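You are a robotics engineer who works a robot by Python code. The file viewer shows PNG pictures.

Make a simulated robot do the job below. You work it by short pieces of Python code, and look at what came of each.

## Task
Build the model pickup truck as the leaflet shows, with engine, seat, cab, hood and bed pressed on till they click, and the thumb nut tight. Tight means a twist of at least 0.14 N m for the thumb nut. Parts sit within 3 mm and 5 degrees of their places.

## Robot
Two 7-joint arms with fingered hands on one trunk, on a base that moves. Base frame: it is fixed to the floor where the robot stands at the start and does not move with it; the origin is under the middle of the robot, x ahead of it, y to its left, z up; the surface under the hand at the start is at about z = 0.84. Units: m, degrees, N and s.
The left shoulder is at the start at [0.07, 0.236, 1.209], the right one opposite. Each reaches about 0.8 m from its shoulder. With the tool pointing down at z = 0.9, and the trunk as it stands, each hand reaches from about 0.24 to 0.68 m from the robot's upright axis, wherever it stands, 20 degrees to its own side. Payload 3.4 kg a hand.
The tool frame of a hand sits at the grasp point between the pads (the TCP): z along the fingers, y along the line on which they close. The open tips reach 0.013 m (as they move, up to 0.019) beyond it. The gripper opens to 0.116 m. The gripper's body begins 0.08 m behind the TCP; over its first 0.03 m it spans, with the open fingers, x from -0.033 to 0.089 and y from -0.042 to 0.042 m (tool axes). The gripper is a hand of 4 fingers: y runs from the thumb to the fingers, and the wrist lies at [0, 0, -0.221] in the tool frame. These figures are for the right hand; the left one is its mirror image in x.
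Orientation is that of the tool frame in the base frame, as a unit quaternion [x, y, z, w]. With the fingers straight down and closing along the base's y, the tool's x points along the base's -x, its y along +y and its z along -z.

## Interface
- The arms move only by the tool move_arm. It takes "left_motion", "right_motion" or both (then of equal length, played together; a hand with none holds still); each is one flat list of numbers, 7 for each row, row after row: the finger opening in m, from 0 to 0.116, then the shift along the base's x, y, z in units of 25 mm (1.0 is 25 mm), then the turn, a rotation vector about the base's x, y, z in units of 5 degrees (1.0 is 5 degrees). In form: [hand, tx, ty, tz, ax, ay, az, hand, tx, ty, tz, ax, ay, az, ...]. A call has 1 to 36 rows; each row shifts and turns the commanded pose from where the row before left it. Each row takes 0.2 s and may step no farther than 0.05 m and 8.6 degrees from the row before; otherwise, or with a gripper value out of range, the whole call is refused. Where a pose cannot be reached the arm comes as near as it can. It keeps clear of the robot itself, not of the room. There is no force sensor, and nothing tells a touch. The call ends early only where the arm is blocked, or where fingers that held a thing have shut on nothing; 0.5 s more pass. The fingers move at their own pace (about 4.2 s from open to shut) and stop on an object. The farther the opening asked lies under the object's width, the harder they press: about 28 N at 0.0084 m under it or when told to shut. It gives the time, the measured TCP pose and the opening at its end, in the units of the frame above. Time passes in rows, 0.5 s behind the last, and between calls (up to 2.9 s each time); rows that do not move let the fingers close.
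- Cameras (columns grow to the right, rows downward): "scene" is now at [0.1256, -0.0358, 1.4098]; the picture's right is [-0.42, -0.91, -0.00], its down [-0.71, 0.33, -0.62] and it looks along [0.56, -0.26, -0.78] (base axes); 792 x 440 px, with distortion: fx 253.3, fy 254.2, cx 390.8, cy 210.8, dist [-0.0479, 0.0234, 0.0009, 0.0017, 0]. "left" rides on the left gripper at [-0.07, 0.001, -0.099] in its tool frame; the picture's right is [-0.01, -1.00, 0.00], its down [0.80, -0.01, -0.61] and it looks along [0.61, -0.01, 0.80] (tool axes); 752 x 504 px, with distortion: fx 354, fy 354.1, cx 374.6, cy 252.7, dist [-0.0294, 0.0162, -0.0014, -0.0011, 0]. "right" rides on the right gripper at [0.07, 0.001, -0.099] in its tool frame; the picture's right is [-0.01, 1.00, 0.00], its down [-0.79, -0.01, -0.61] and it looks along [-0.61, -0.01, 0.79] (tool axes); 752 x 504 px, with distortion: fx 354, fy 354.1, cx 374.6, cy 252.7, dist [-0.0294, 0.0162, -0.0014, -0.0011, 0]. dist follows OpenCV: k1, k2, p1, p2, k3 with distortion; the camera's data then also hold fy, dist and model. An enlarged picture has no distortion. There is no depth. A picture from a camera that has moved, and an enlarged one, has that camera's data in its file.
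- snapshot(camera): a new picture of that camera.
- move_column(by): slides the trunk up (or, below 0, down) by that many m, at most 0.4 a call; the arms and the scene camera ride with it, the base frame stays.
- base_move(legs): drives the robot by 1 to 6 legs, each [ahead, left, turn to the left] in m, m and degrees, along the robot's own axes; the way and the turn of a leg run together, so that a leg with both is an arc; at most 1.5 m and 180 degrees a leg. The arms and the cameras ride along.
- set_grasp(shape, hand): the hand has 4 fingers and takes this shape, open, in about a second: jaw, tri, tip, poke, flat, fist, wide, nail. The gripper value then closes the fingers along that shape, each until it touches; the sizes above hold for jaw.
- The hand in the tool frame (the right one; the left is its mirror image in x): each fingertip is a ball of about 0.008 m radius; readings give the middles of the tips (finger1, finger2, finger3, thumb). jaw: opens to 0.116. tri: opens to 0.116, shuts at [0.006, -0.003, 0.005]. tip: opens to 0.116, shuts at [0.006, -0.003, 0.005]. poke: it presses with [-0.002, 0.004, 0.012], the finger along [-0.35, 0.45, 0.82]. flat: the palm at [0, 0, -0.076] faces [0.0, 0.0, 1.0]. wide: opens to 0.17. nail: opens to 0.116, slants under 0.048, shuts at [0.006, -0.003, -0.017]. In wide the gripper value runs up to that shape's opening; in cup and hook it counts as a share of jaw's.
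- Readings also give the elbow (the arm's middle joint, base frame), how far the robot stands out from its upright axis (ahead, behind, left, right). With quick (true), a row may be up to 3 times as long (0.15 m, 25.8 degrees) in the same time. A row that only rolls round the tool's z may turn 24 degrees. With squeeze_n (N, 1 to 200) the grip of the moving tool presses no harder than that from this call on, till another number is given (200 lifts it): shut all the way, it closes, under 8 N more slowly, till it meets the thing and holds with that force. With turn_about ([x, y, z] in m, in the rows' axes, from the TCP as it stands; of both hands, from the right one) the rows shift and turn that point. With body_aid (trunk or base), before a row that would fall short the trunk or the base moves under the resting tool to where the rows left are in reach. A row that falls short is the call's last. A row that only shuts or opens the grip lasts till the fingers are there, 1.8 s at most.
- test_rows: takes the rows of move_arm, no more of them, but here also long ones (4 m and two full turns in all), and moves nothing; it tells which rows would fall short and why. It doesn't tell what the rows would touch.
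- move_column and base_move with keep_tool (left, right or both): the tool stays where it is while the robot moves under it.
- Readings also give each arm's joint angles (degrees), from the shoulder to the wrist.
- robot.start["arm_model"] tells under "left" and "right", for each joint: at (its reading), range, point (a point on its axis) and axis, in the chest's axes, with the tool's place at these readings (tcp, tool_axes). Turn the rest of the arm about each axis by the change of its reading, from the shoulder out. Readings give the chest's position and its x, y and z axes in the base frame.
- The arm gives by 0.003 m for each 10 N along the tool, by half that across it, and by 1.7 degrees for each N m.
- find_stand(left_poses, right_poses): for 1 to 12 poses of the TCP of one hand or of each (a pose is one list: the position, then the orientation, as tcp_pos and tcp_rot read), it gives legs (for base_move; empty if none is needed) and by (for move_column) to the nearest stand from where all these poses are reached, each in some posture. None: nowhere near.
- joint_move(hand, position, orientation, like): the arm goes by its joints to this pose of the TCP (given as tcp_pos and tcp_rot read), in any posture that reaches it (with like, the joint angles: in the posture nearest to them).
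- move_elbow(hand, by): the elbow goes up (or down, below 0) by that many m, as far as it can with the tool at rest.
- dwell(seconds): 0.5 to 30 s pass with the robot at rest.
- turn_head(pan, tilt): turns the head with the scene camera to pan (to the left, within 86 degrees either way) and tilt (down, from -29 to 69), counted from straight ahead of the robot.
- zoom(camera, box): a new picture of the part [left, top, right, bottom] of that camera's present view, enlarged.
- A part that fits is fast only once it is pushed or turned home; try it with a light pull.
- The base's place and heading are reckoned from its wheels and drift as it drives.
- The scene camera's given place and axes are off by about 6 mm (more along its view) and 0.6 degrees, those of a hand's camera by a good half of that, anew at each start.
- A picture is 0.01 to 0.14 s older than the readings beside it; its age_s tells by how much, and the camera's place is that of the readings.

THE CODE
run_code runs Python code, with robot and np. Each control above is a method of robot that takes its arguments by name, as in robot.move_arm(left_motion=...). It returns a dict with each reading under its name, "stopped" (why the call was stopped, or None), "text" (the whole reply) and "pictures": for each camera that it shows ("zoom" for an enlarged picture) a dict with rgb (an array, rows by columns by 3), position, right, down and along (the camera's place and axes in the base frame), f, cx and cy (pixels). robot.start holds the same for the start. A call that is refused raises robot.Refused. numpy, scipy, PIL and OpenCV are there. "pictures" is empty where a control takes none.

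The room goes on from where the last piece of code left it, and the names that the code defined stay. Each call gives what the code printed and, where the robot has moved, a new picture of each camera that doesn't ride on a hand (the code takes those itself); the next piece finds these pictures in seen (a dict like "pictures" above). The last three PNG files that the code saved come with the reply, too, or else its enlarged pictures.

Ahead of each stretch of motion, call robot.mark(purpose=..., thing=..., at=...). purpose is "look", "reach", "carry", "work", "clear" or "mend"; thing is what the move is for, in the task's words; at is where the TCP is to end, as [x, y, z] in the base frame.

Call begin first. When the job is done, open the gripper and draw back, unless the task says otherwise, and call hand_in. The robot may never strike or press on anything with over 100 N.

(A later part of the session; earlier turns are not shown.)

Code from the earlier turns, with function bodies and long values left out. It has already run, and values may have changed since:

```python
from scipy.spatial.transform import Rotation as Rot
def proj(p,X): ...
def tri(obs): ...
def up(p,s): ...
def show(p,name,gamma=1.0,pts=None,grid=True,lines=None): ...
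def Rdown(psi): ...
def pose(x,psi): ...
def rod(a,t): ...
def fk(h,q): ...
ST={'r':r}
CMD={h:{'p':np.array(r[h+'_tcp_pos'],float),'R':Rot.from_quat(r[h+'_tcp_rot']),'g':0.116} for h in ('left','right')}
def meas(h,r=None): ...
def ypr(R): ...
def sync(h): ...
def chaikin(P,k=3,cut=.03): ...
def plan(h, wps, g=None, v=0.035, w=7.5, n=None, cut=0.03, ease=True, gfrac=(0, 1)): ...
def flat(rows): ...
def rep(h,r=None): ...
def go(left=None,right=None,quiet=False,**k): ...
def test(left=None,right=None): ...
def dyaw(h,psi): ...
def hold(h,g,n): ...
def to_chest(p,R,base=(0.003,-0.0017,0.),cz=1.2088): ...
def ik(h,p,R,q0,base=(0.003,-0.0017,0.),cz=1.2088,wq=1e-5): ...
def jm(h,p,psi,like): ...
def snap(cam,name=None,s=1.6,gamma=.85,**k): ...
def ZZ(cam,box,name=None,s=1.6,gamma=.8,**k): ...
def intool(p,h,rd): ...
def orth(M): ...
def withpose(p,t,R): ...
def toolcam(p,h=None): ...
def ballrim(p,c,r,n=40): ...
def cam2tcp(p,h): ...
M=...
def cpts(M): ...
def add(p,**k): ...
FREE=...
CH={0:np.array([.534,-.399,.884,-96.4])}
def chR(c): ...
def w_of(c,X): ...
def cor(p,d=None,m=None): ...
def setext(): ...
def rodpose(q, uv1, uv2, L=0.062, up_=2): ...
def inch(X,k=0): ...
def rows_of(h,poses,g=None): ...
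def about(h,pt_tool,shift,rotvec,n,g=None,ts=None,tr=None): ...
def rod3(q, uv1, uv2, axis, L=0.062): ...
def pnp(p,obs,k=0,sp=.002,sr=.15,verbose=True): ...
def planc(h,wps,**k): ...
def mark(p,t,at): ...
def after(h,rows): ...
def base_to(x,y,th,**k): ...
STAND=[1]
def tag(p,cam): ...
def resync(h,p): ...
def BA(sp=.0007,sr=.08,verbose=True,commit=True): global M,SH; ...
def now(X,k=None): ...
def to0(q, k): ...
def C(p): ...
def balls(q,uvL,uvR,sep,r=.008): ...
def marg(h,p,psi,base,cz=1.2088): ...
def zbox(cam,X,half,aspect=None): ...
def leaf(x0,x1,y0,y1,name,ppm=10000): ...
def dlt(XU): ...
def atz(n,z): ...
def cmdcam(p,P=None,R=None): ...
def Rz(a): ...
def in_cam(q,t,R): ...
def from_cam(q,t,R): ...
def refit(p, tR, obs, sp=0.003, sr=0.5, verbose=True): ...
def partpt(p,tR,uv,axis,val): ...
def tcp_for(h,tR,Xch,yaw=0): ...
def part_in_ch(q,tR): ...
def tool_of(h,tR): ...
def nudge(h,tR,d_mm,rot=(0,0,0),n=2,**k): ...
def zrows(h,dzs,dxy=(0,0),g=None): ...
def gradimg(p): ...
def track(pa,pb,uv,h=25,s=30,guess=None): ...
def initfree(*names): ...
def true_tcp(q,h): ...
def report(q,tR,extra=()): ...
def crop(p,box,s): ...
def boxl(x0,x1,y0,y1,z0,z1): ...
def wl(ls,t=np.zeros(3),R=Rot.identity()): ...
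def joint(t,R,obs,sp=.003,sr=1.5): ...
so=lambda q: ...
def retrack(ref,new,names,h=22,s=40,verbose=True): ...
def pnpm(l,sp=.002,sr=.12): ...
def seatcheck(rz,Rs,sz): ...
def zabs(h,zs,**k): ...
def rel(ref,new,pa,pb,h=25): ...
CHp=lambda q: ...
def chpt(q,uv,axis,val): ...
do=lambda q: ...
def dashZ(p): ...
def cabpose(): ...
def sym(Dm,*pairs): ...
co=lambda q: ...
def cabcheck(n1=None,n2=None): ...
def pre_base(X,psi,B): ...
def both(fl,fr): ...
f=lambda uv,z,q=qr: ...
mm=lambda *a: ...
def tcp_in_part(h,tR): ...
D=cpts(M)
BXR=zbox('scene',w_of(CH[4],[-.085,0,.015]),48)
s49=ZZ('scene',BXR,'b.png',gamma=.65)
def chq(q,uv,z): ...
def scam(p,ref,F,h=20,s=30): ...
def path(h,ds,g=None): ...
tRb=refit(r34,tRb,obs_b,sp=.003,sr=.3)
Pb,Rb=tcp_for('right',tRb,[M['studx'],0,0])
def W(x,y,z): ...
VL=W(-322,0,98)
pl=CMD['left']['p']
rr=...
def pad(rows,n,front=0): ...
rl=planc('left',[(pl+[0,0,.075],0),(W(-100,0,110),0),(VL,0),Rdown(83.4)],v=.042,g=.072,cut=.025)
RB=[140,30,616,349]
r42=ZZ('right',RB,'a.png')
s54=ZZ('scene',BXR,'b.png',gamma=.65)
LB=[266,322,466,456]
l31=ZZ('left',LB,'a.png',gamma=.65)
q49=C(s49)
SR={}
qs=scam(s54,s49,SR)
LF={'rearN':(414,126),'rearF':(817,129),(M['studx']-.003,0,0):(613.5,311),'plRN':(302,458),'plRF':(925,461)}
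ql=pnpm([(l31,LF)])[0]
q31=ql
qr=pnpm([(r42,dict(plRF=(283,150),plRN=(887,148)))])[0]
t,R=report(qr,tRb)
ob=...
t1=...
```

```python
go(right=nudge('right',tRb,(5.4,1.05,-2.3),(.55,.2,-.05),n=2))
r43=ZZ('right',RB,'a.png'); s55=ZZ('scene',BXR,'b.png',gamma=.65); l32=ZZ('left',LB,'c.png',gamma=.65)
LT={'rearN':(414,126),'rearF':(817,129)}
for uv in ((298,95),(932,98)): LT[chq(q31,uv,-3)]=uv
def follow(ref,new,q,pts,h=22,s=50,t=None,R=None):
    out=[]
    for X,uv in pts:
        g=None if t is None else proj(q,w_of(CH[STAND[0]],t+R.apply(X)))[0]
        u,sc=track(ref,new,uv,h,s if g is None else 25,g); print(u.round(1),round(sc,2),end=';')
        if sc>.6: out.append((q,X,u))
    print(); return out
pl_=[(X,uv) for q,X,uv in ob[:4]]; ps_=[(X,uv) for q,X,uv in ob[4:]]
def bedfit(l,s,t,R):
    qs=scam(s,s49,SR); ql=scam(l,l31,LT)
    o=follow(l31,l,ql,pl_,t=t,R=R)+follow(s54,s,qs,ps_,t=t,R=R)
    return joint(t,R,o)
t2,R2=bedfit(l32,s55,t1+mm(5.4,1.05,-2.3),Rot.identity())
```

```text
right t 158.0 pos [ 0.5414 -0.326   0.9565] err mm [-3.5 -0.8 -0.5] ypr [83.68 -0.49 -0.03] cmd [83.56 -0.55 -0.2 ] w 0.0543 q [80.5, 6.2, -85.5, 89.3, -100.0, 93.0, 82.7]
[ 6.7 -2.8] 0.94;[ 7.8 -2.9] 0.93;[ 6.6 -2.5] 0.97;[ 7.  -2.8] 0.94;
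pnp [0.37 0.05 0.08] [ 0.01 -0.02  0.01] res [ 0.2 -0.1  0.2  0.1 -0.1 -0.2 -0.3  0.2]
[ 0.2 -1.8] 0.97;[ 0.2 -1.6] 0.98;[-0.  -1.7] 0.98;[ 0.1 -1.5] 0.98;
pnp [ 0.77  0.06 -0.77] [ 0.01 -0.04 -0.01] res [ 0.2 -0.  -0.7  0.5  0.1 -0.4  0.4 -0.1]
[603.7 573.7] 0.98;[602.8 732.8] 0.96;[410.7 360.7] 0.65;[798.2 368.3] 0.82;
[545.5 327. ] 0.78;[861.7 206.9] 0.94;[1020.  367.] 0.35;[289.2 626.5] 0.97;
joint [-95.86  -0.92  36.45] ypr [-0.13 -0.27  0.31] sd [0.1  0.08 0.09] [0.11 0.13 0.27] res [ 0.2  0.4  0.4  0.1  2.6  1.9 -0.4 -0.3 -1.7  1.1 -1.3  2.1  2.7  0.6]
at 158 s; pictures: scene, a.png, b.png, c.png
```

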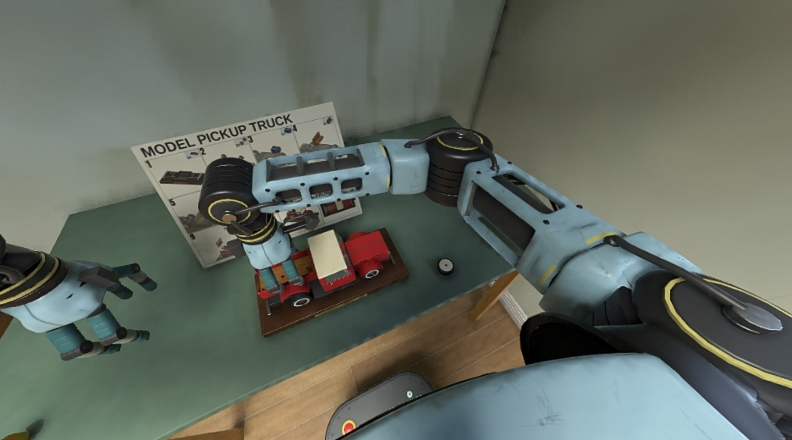

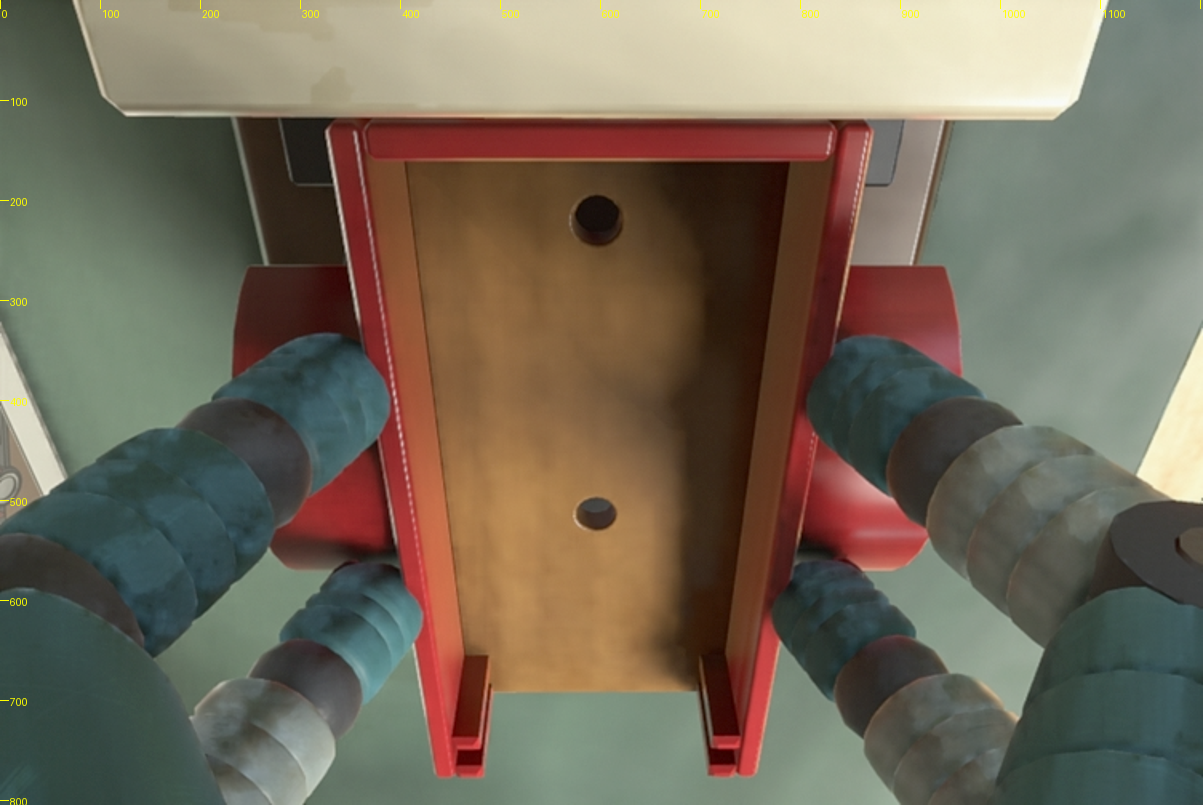

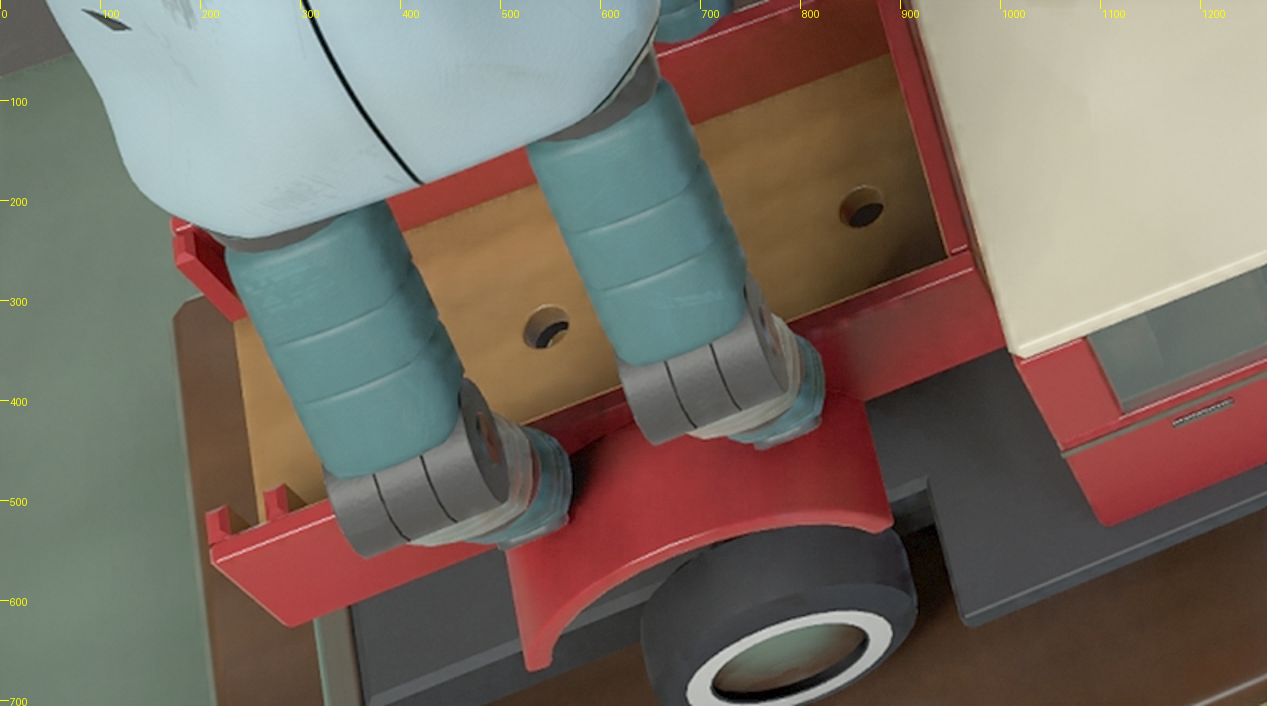

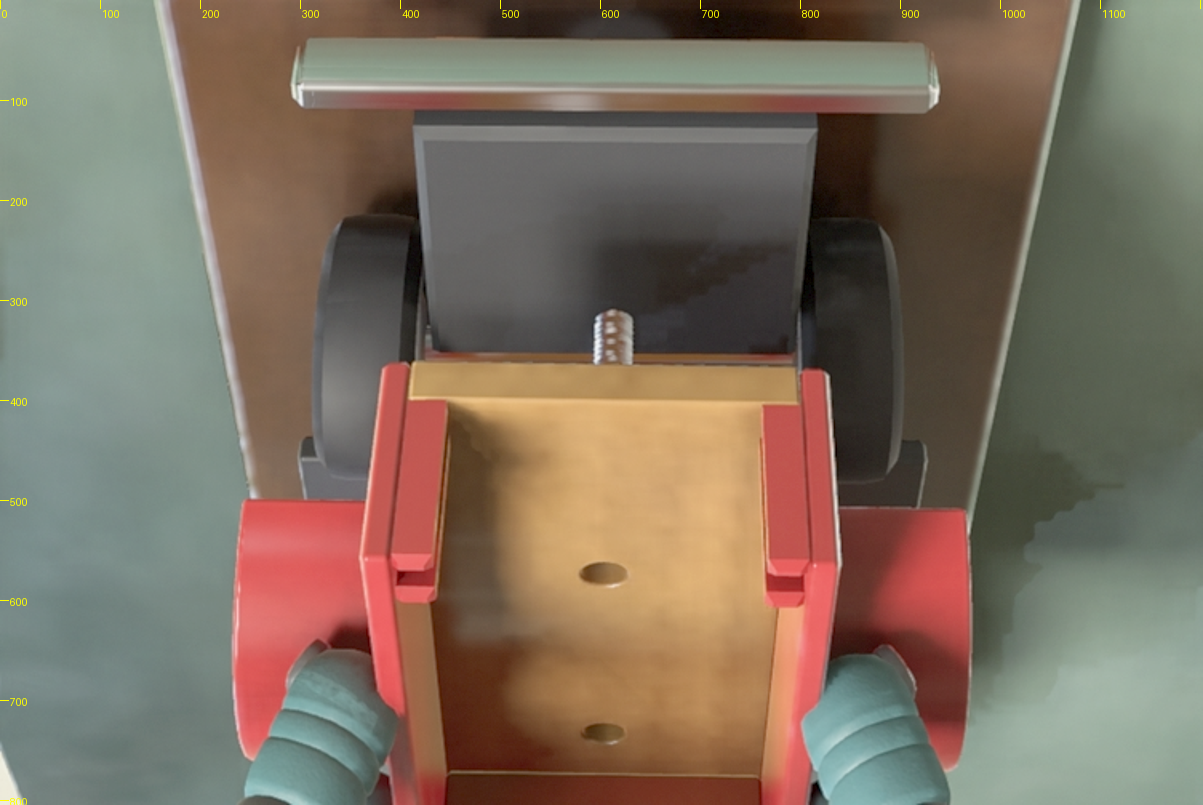

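```python
z_home=CMD['right']['p'][2]-.0364
go(right=path('right',[(.4,.7,-.8),(.4,.7,-2.5),(.4,.7,-5.5),(.4,.7,-9.5)]))
r44=ZZ('right',RB,'a.png'); s56=ZZ('scene',BXR,'b.png',gamma=.65); l33=ZZ('left',LB,'c.png',gamma=.65)
t3,R3=bedfit(l33,s56,t2+mm(.4,.7,-9.5),R2)
```

```text
right t 159.2 pos [ 0.5437 -0.3265  0.9473] err mm [-1.8 -0.8 -0.2] ypr [83.84 -0.49 -0.03] cmd [83.56 -0.55 -0.2 ] w 0.0543 q [79.8, 6.3, -86.3, 88.7, -100.8, 92.0, 82.2]
[ 7.1 -3.6] 0.93;[ 8.1 -3.9] 0.9;[ 7.1 -3.5] 0.97;[ 7.5 -3.6] 0.89;
pnp [ 0.42 -0.04  0.07] [ 0.02 -0.02  0.01] res [ 0.2 -0.2  0.2  0.  -0.1 -0.  -0.3  0.2]
[ 0.2 -0.6] 0.96;[ 0.2 -0.5] 0.97;[ 0.2 -0.6] 0.97;[ 0.2 -0.3] 0.98;
pnp [ 0.83  0.02 -0.73] [ 0.01 -0.04 -0.01] res [ 0.3 -0.1 -0.6  0.5  0.  -0.3  0.4 -0.1]
[613.8 516.8] 0.65;[613.7 676.2] 0.93;[403.  307.5] 0.54;[802.2 311.2] 0.79;
[567.4 340.6] 0.51;[878.2 221.7] 0.92;[1016.7  359.1] 0.4;[316.9 635.7] 0.73;
joint [-95.24   0.42  27.41] ypr [ 0.1   0.08 -0.78] sd [0.13 0.1  0.12] [0.13 0.18 0.44] res [ 0.9  1.1  0.6  0.1  0.  -0.2 -0.8  1.9  0.9  0.1]
at 159 s; pictures: scene, a.png, b.png, c.png
```

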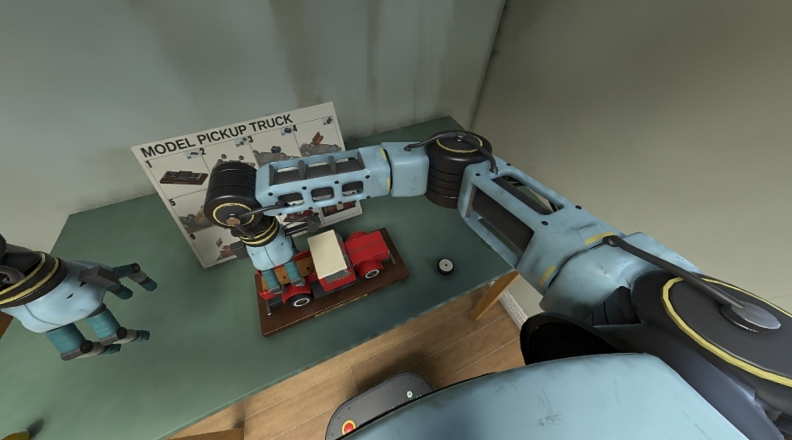

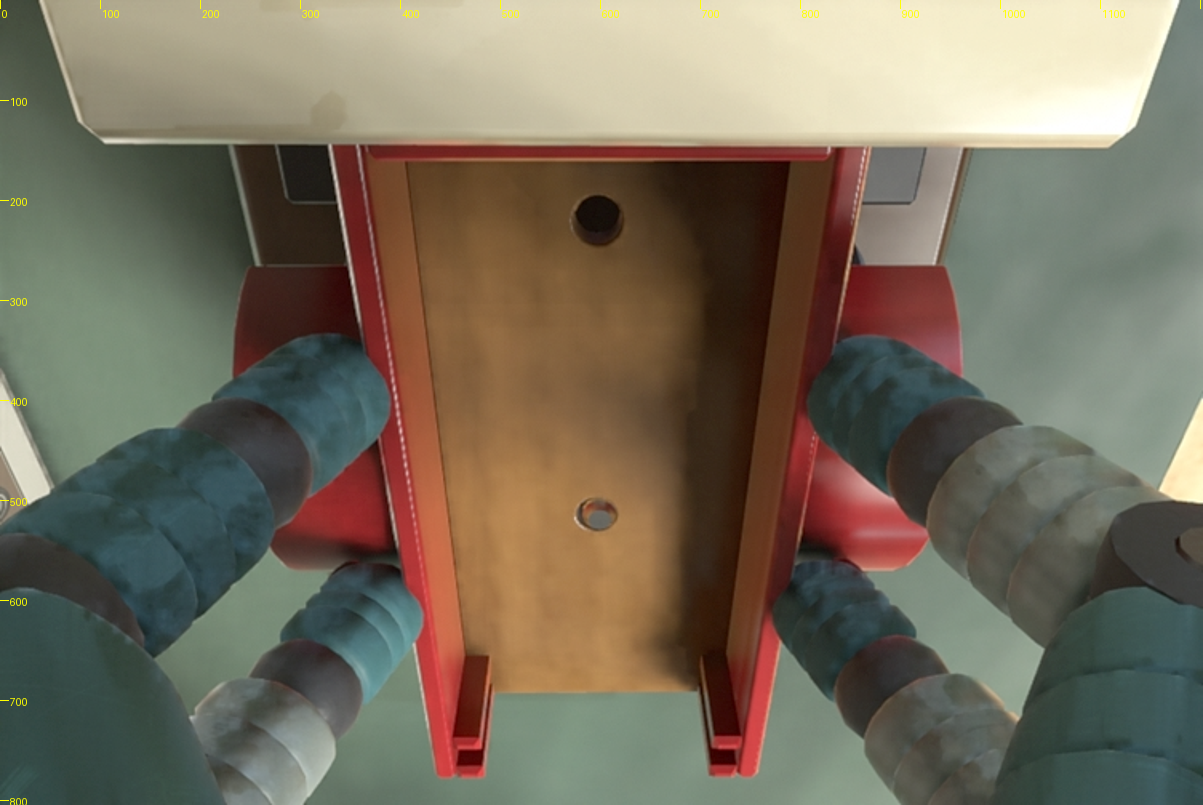

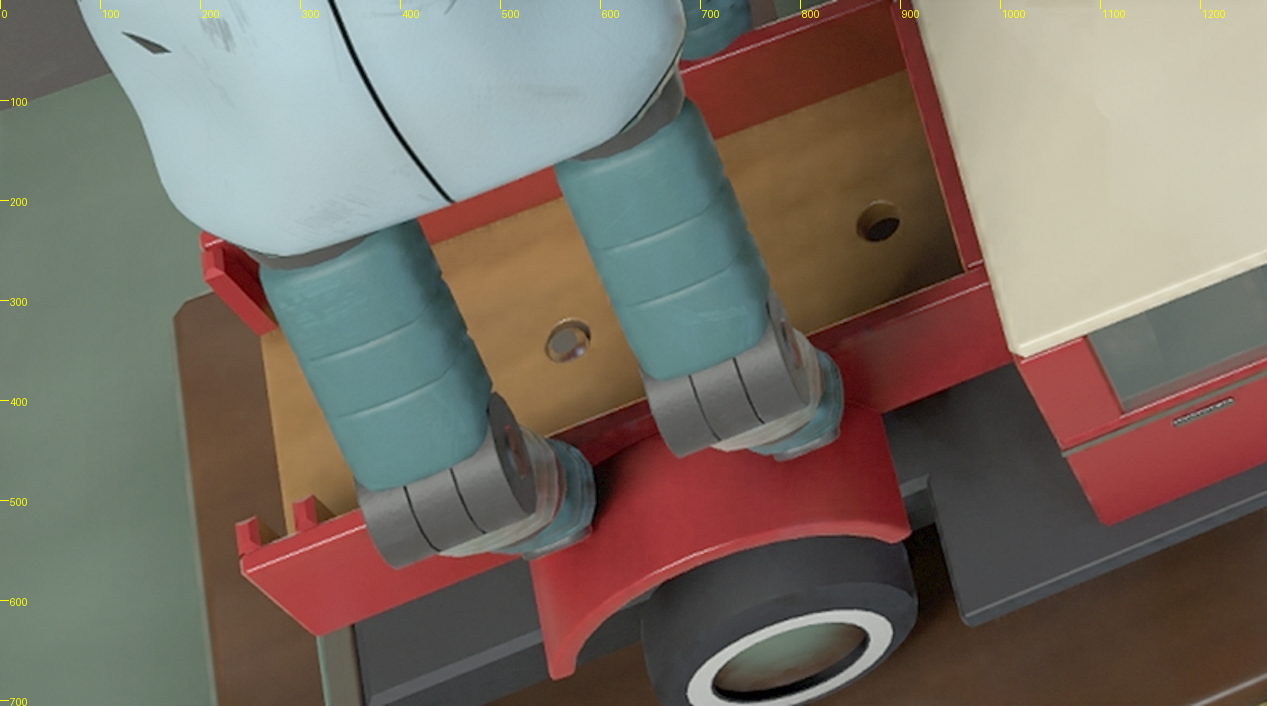

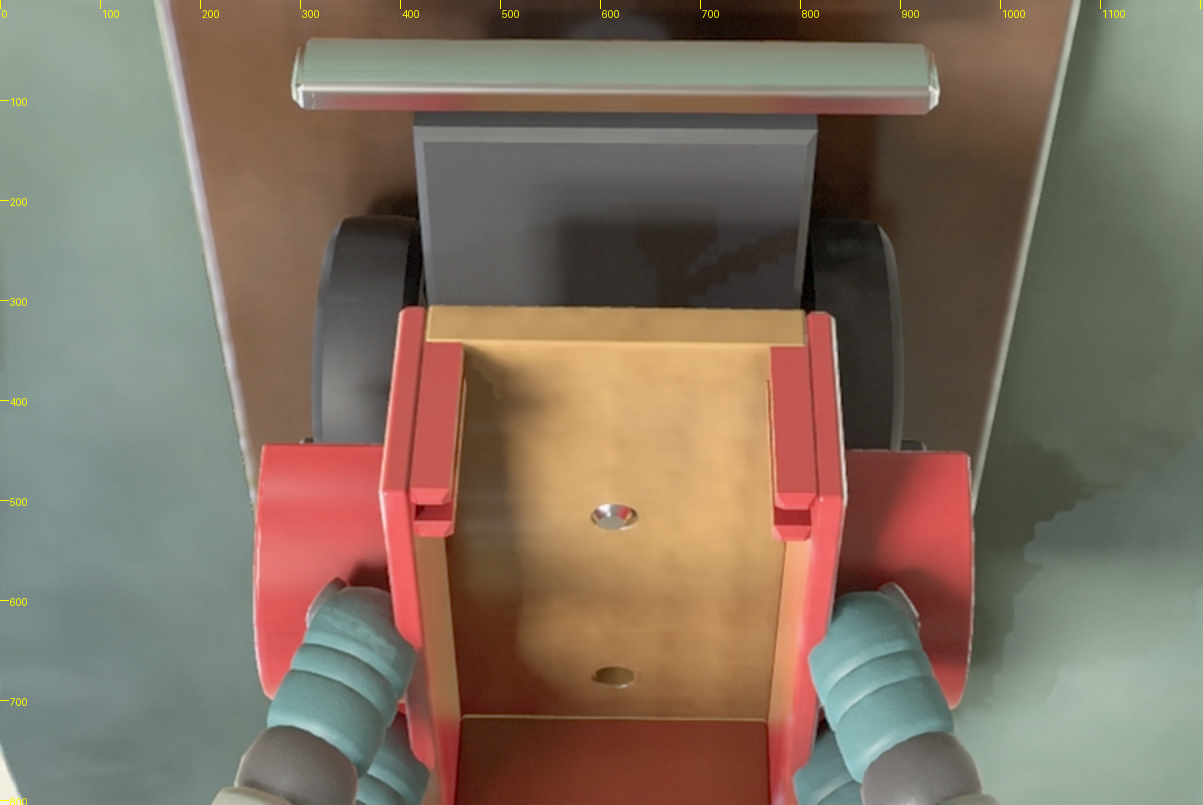

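```python
go(right=path('right',[(-.1,-.7,-2.5),(-.1,-.9,-6),(-.1,-.9,-10),(-.1,-.9,-14),(-.1,-.9,-17)]))
s57=ZZ('scene',BXR,'b.png',gamma=.65); l34=ZZ('left',LB,'c.png',gamma=.65)
t4,R4=bedfit(l34,s57,t3+mm(-.1,-.9,-17),Rot.identity())
```

```text
right t 160.6 pos [ 0.543  -0.3255  0.9293] err mm [-1.7 -0.  -1.2] ypr [83.68 -0.49 -0.03] cmd [83.56 -0.55 -0.2 ] w 0.0543 q [78.3, 6.3, -87.7, 88.4, -102.2, 90.3, 82.1]
[ 7.4 -2.9] 0.92;[ 8.3 -3.1] 0.91;[ 7.4 -2.7] 0.97;[21.3 30. ] 0.43;
pnp [ 0.39 -0.01 -0.06] [ 0.01 -0.02 -0.  ] res [ 0.  -0.   0.2  0.1 -0.3 -0. ]
[-0.2 -0.6] 0.97;[-0.  -0.6] 0.97;[-0.1 -0.4] 0.98;[-0.1 -0.3] 0.99;
pnp [ 0.77  0.01 -0.73] [ 0.01 -0.04 -0.01] res [ 0.4 -0.  -0.7  0.6 -0.1 -0.5  0.4 -0.1]
[612.9 409.3] 0.38;[612.1 572.3] 0.94;[407.  203.1] 0.64;[787.  206.1] 0.65;
[604.8 385. ] 0.21;[905.9 269.3] 0.71;[1038.8  405.7] 0.43;[360.6 676.4] 0.68;
joint [-95.5   -0.93  10.42] ypr [ 1.13  0.28 -0.46] sd [0.12 0.1  0.13] [0.12 0.15 0.31] res [ 0.7  0.3 15.5  6.7 -6.   0.1 -3.7  3.3  2.6  9.5]
at 161 s; pictures: scene, b.png, c.png
```

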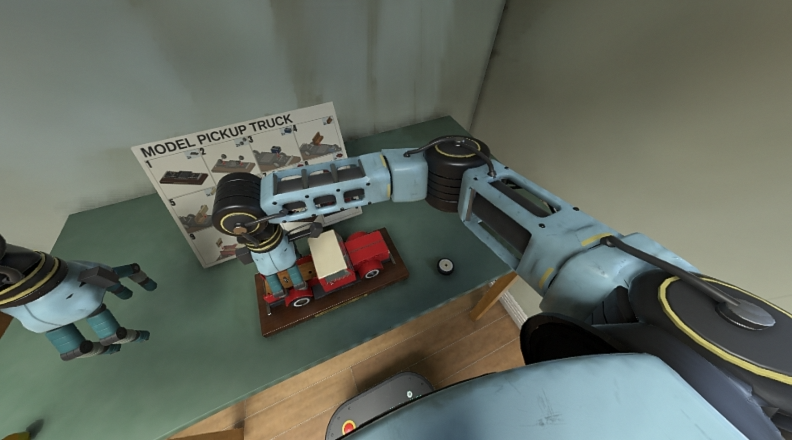

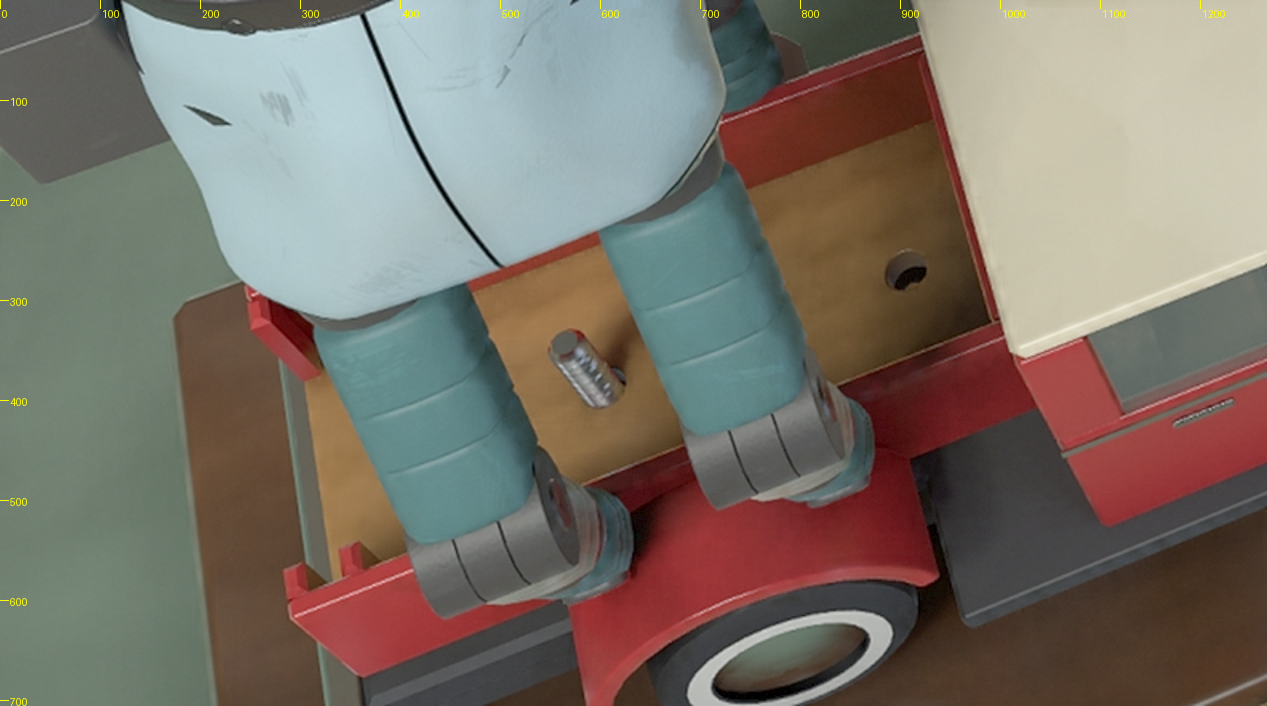

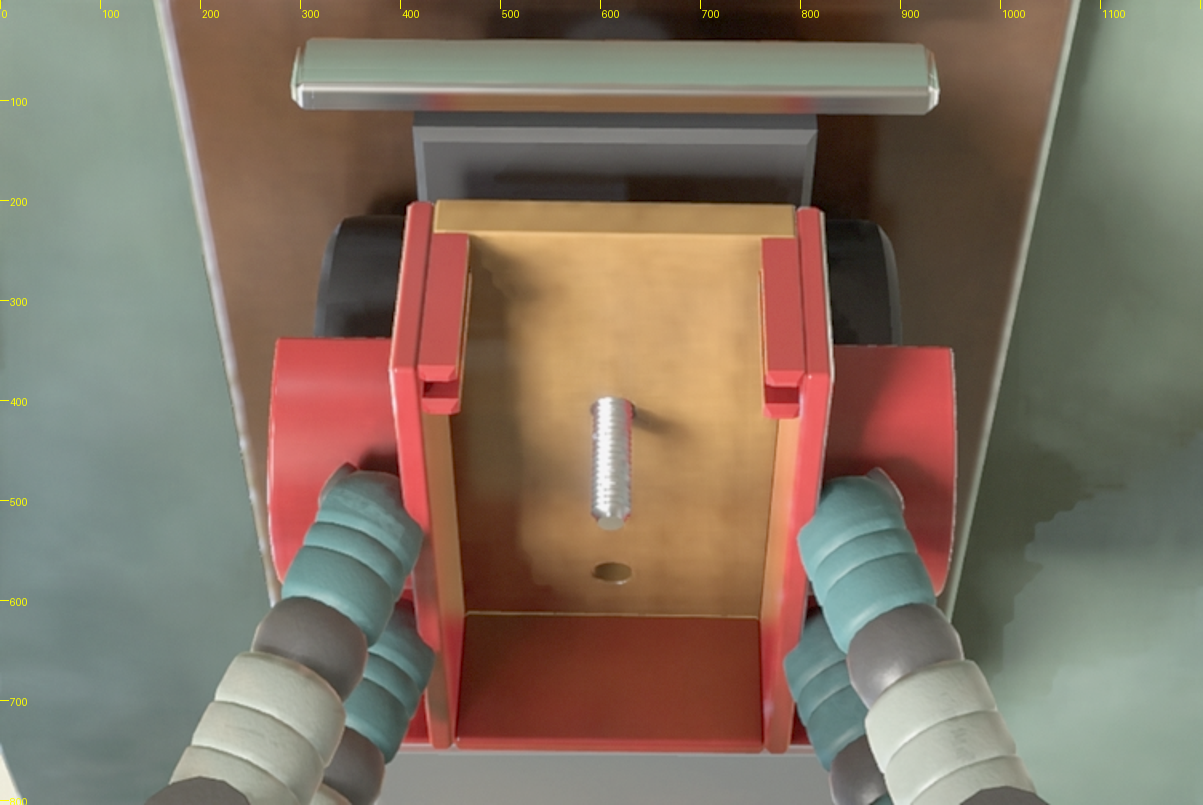

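```python
ql=scam(l34,l31,LT); qs=scam(s57,s49,SR)
t4,R4=joint(t4,Rot.identity(),[(ql,mm(0,0,6),(613,409)),(ql,mm(50.1,0,6),(612.1,572.3)),(ql,mm(-44,-26,0),(435,199.5)),(ql,mm(-44,26,0),(795,205)),(qs,mm(50.1,0,6),(906,269.5)),(qs,mm(0,0,6),(604,386)),(qs,mm(-43.8,-29.8,.2),(360.6,676.4))])
z_home=CMD['right']['p'][2]-t4[2]; print(z_home,(t4+R4.apply(mm(50.1,0,0)))*1e3)
assert abs((t4+R4.apply(mm(50.1,0,0)))[1])<.0007
mark('work','bed',[*CMD['right']['p'][:2],z_home])
go(right=zabs('right',[7.5,4.5,1.5,-1.5,-4.5,-7,-8.3]))
s58=ZZ('scene',BXR,'b.png',gamma=.65); l35=ZZ('left',LB,'c.png',gamma=.65); r45=ZZ('right',RB,'a.png')
```

```text
[-0.2 -0.6] 0.97;[-0.  -0.6] 0.97;[-0.1 -0.4] 0.98;[-0.1 -0.3] 0.99;
pnp [ 0.77  0.01 -0.73] [ 0.01 -0.04 -0.01] res [ 0.4 -0.  -0.7  0.6 -0.1 -0.5  0.4 -0.1]
[ 7.4 -2.9] 0.92;[ 8.3 -3.1] 0.91;[ 7.4 -2.7] 0.97;[21.3 30. ] 0.43;
pnp [ 0.39 -0.01 -0.06] [ 0.01 -0.02 -0.  ] res [ 0.  -0.   0.2  0.1 -0.3 -0. ]
joint [-95.05   0.2    9.72] ypr [-0.12 -0.32 -0.06] sd [0.1  0.08 0.11] [0.12 0.15 0.31] res [ 1.2  0.3  0.7  0.5  2.6  2.1 -0.4 -0.1 -1.2  2.5 -1.8  2.1  2.8  0.7]
0.9207855245658318 [-44.9463   0.096   10.0047]
right t 162.7 pos [ 0.5432 -0.3255  0.9199] err mm [-1.5 -0.   7.4] ypr [83.68 -0.33  0.14] cmd [83.56 -0.55 -0.2 ] w 0.0548 q [77.3, 5.9, -88.4, 87.1, -102.8, 89.3, 81.4]
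at 163 s; pictures: scene, b.png, c.png, a.png
```

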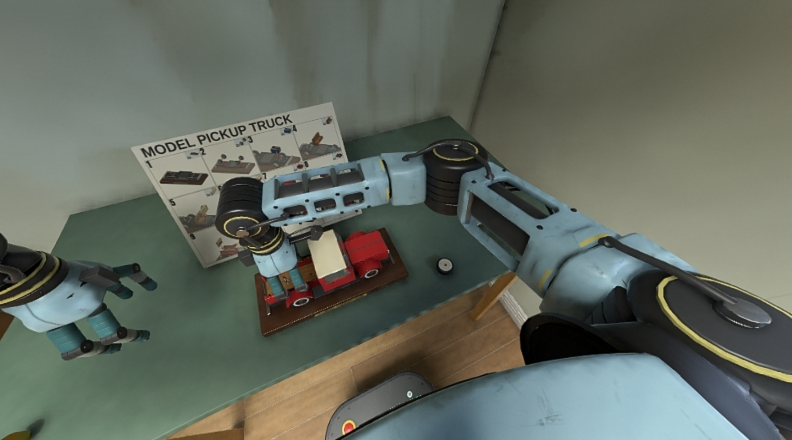

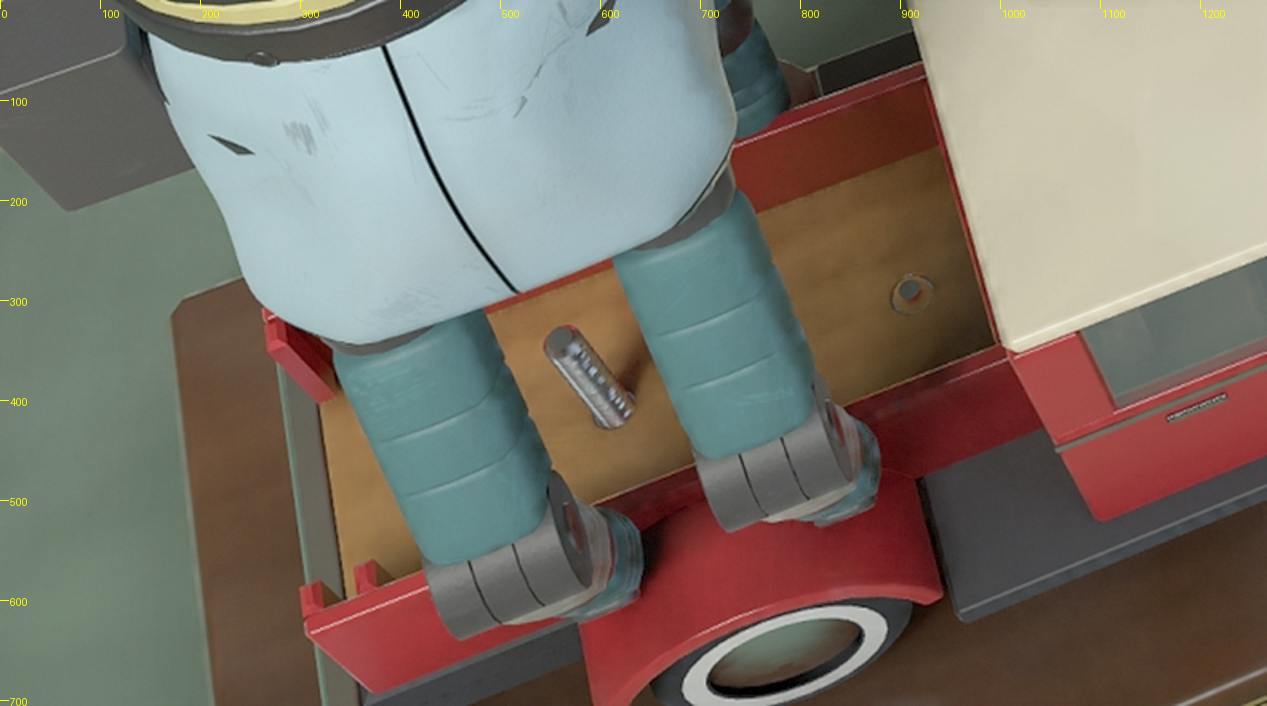

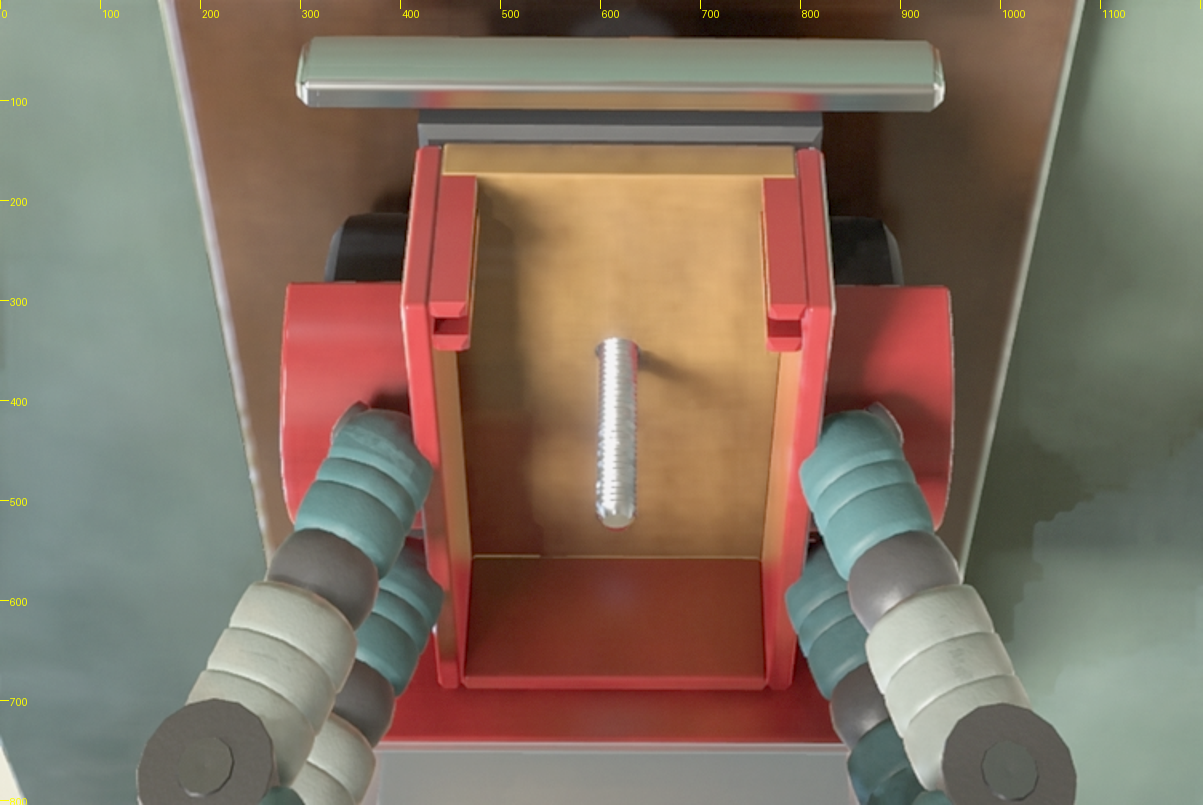

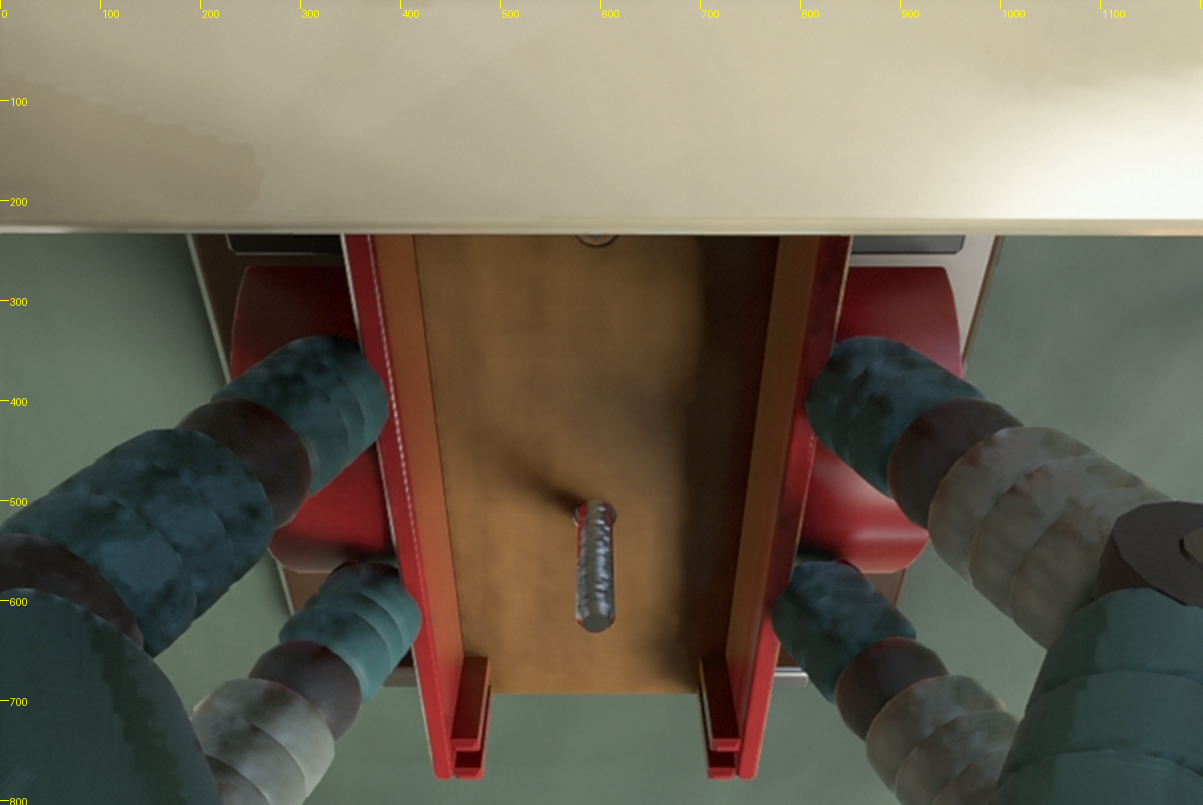

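```python
ql=scam(l35,l31,LT); SR3=dict(list(SR.items())[:3]); SR3['stud']=(557,347); qs=scam(s58,s49,SR3)
t5,R5=joint(mm(-95.3,0,0),Rot.identity(),[(ql,mm(0,0,6),(617.5,350)),(ql,mm(-44,-26,0),(443,144)),(ql,mm(-44,26,0),(795,147)),(qs,mm(50.1,0,6),(912,294)),(qs,mm(0,0,6),(614,409)),(qs,mm(-43.8,-29.8,.2),(374,693))])
print((t5+R5.apply(mm(50.1,0,0)))*1e3)
q34=scam(l34,l31,LT)
print('front floor edge before/after',chpt(q34,(612,614.5),0,-.0333),chpt(ql,(617,557),0,-.0333),'rear',chpt(q34,(615,202),0,-.1393),chpt(ql,(619,145.5),0,-.1393))
_=ZZ('scene',zbox('scene',W(-45,-10,5),15),'a.png',gamma=.6)
```

```text
[ 4.9 -3.2] 0.95;[ 5.3 -3.3] 0.93;[ 4.9 -2.9] 0.98;[ 5.3 -3.1] 0.97;
pnp [0.66 0.15 0.69] [-0.01  0.02  0.03] res [ 0.3  0.4 -0.6  0.3 -0.2 -0.   0.5 -0.7]
[ 1.9 -7.9] 0.85;[ 1.6 -8.3] 0.74;[ 1.1 -7.3] 0.97;[ 3.4 -6.3] 0.84;
pnp [0.25 0.11 0.26] [ 0.01 -0.02 -0.01] res [-0.1  0.   0.1  0.1  0.  -0.  -0.  -0.1]
joint [-95.72  -0.09   0.26] ypr [-0.11  0.15 -0.42] sd [0.12 0.13 0.17] [0.2  0.33 0.35] res [ 1.1  0.7  2.4  2.   0.  -0.3 -1.4  2.1 -1.5  1.   2.7  1.4]
[-45.6204  -0.1858   0.132 ]
[-0.2 -0.6] 0.97;[-0.  -0.6] 0.97;[-0.1 -0.4] 0.98;[-0.1 -0.3] 0.99;
pnp [ 0.77  0.01 -0.73] [ 0.01 -0.04 -0.01] res [ 0.4 -0.  -0.7  0.6 -0.1 -0.5  0.4 -0.1]
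front floor edge before/after [-33.3    0.02  17.38] [-33.3   -0.06   7.33] rear [-139.3     0.1     9.44] [-139.3    -0.22   -0.1 ]
at 163 s; pictures: a.png
```

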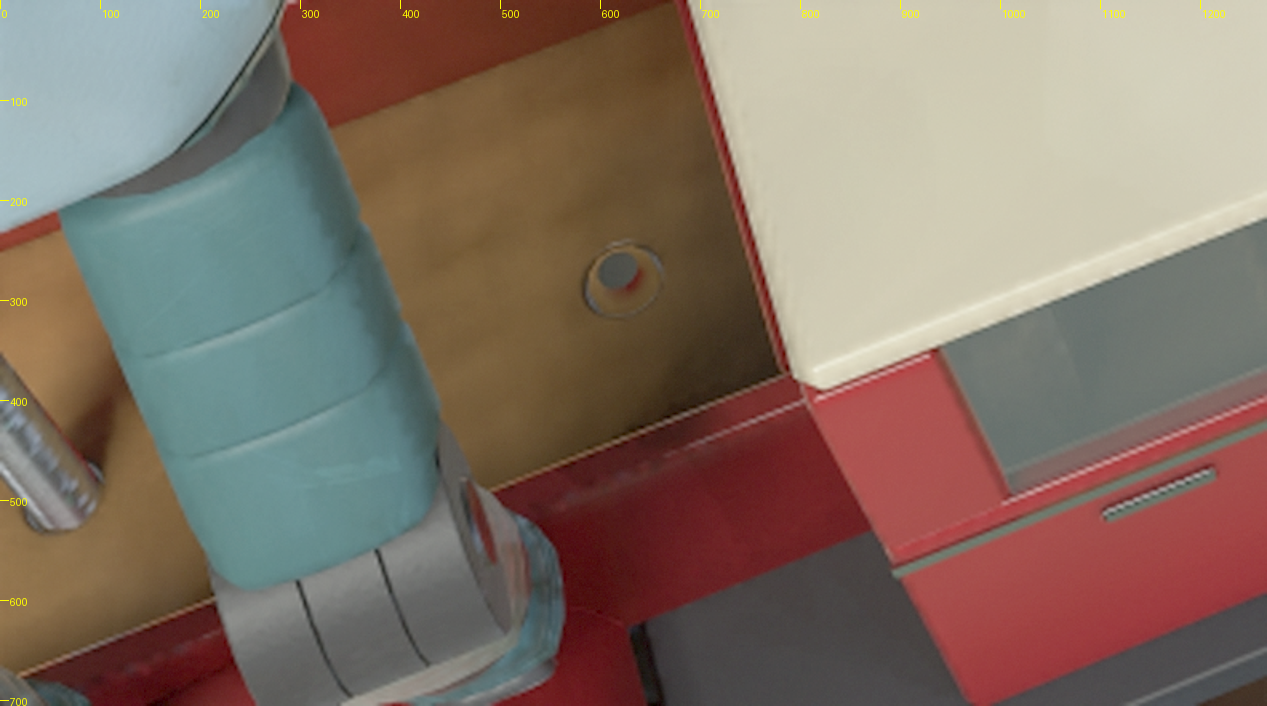

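```python
go(right=zabs('right',[-4,-.5,1.4]))
l36=ZZ('left',LB,'c.png',gamma=.65)
rel(l35,l36,[(443,150),(795,150),(450,683),(780,685)],[(303,92),(937,95)])
rel(l35,l36,[(450,683),(780,685)],[(616,518)],h=15)
TGB=zbox('scene',[.587,-.862,.855],22); s59=ZZ('scene',TGB,'a.png'); s60=ZZ('scene',zbox('scene',now(FREE['spare']),22),'b.png')
```

```text
right t 163.6 pos [ 0.5434 -0.3256  0.9202] err mm [-1.3 -0.1 -2. ] ypr [83.68 -0.33  0.14] cmd [83.56 -0.55 -0.2 ] w 0.0544 q [77.5, 6.3, -88.4, 87.9, -102.8, 89.4, 81.9]
part [[-6.3, 0.8], [-6.6, 1.0], [-5.5, 0.1], [-6.0, 0.0]] chassis [[-5.9, 0.5], [-6.5, 1.2]] diff [ 0.11 -0.39]
part [[-5.3, 0.1], [-5.8, -0.0]] chassis [[-6.5, 0.4]] diff [ 0.94 -0.37]
at 164 s; pictures: scene, c.png, a.png, b.png
```

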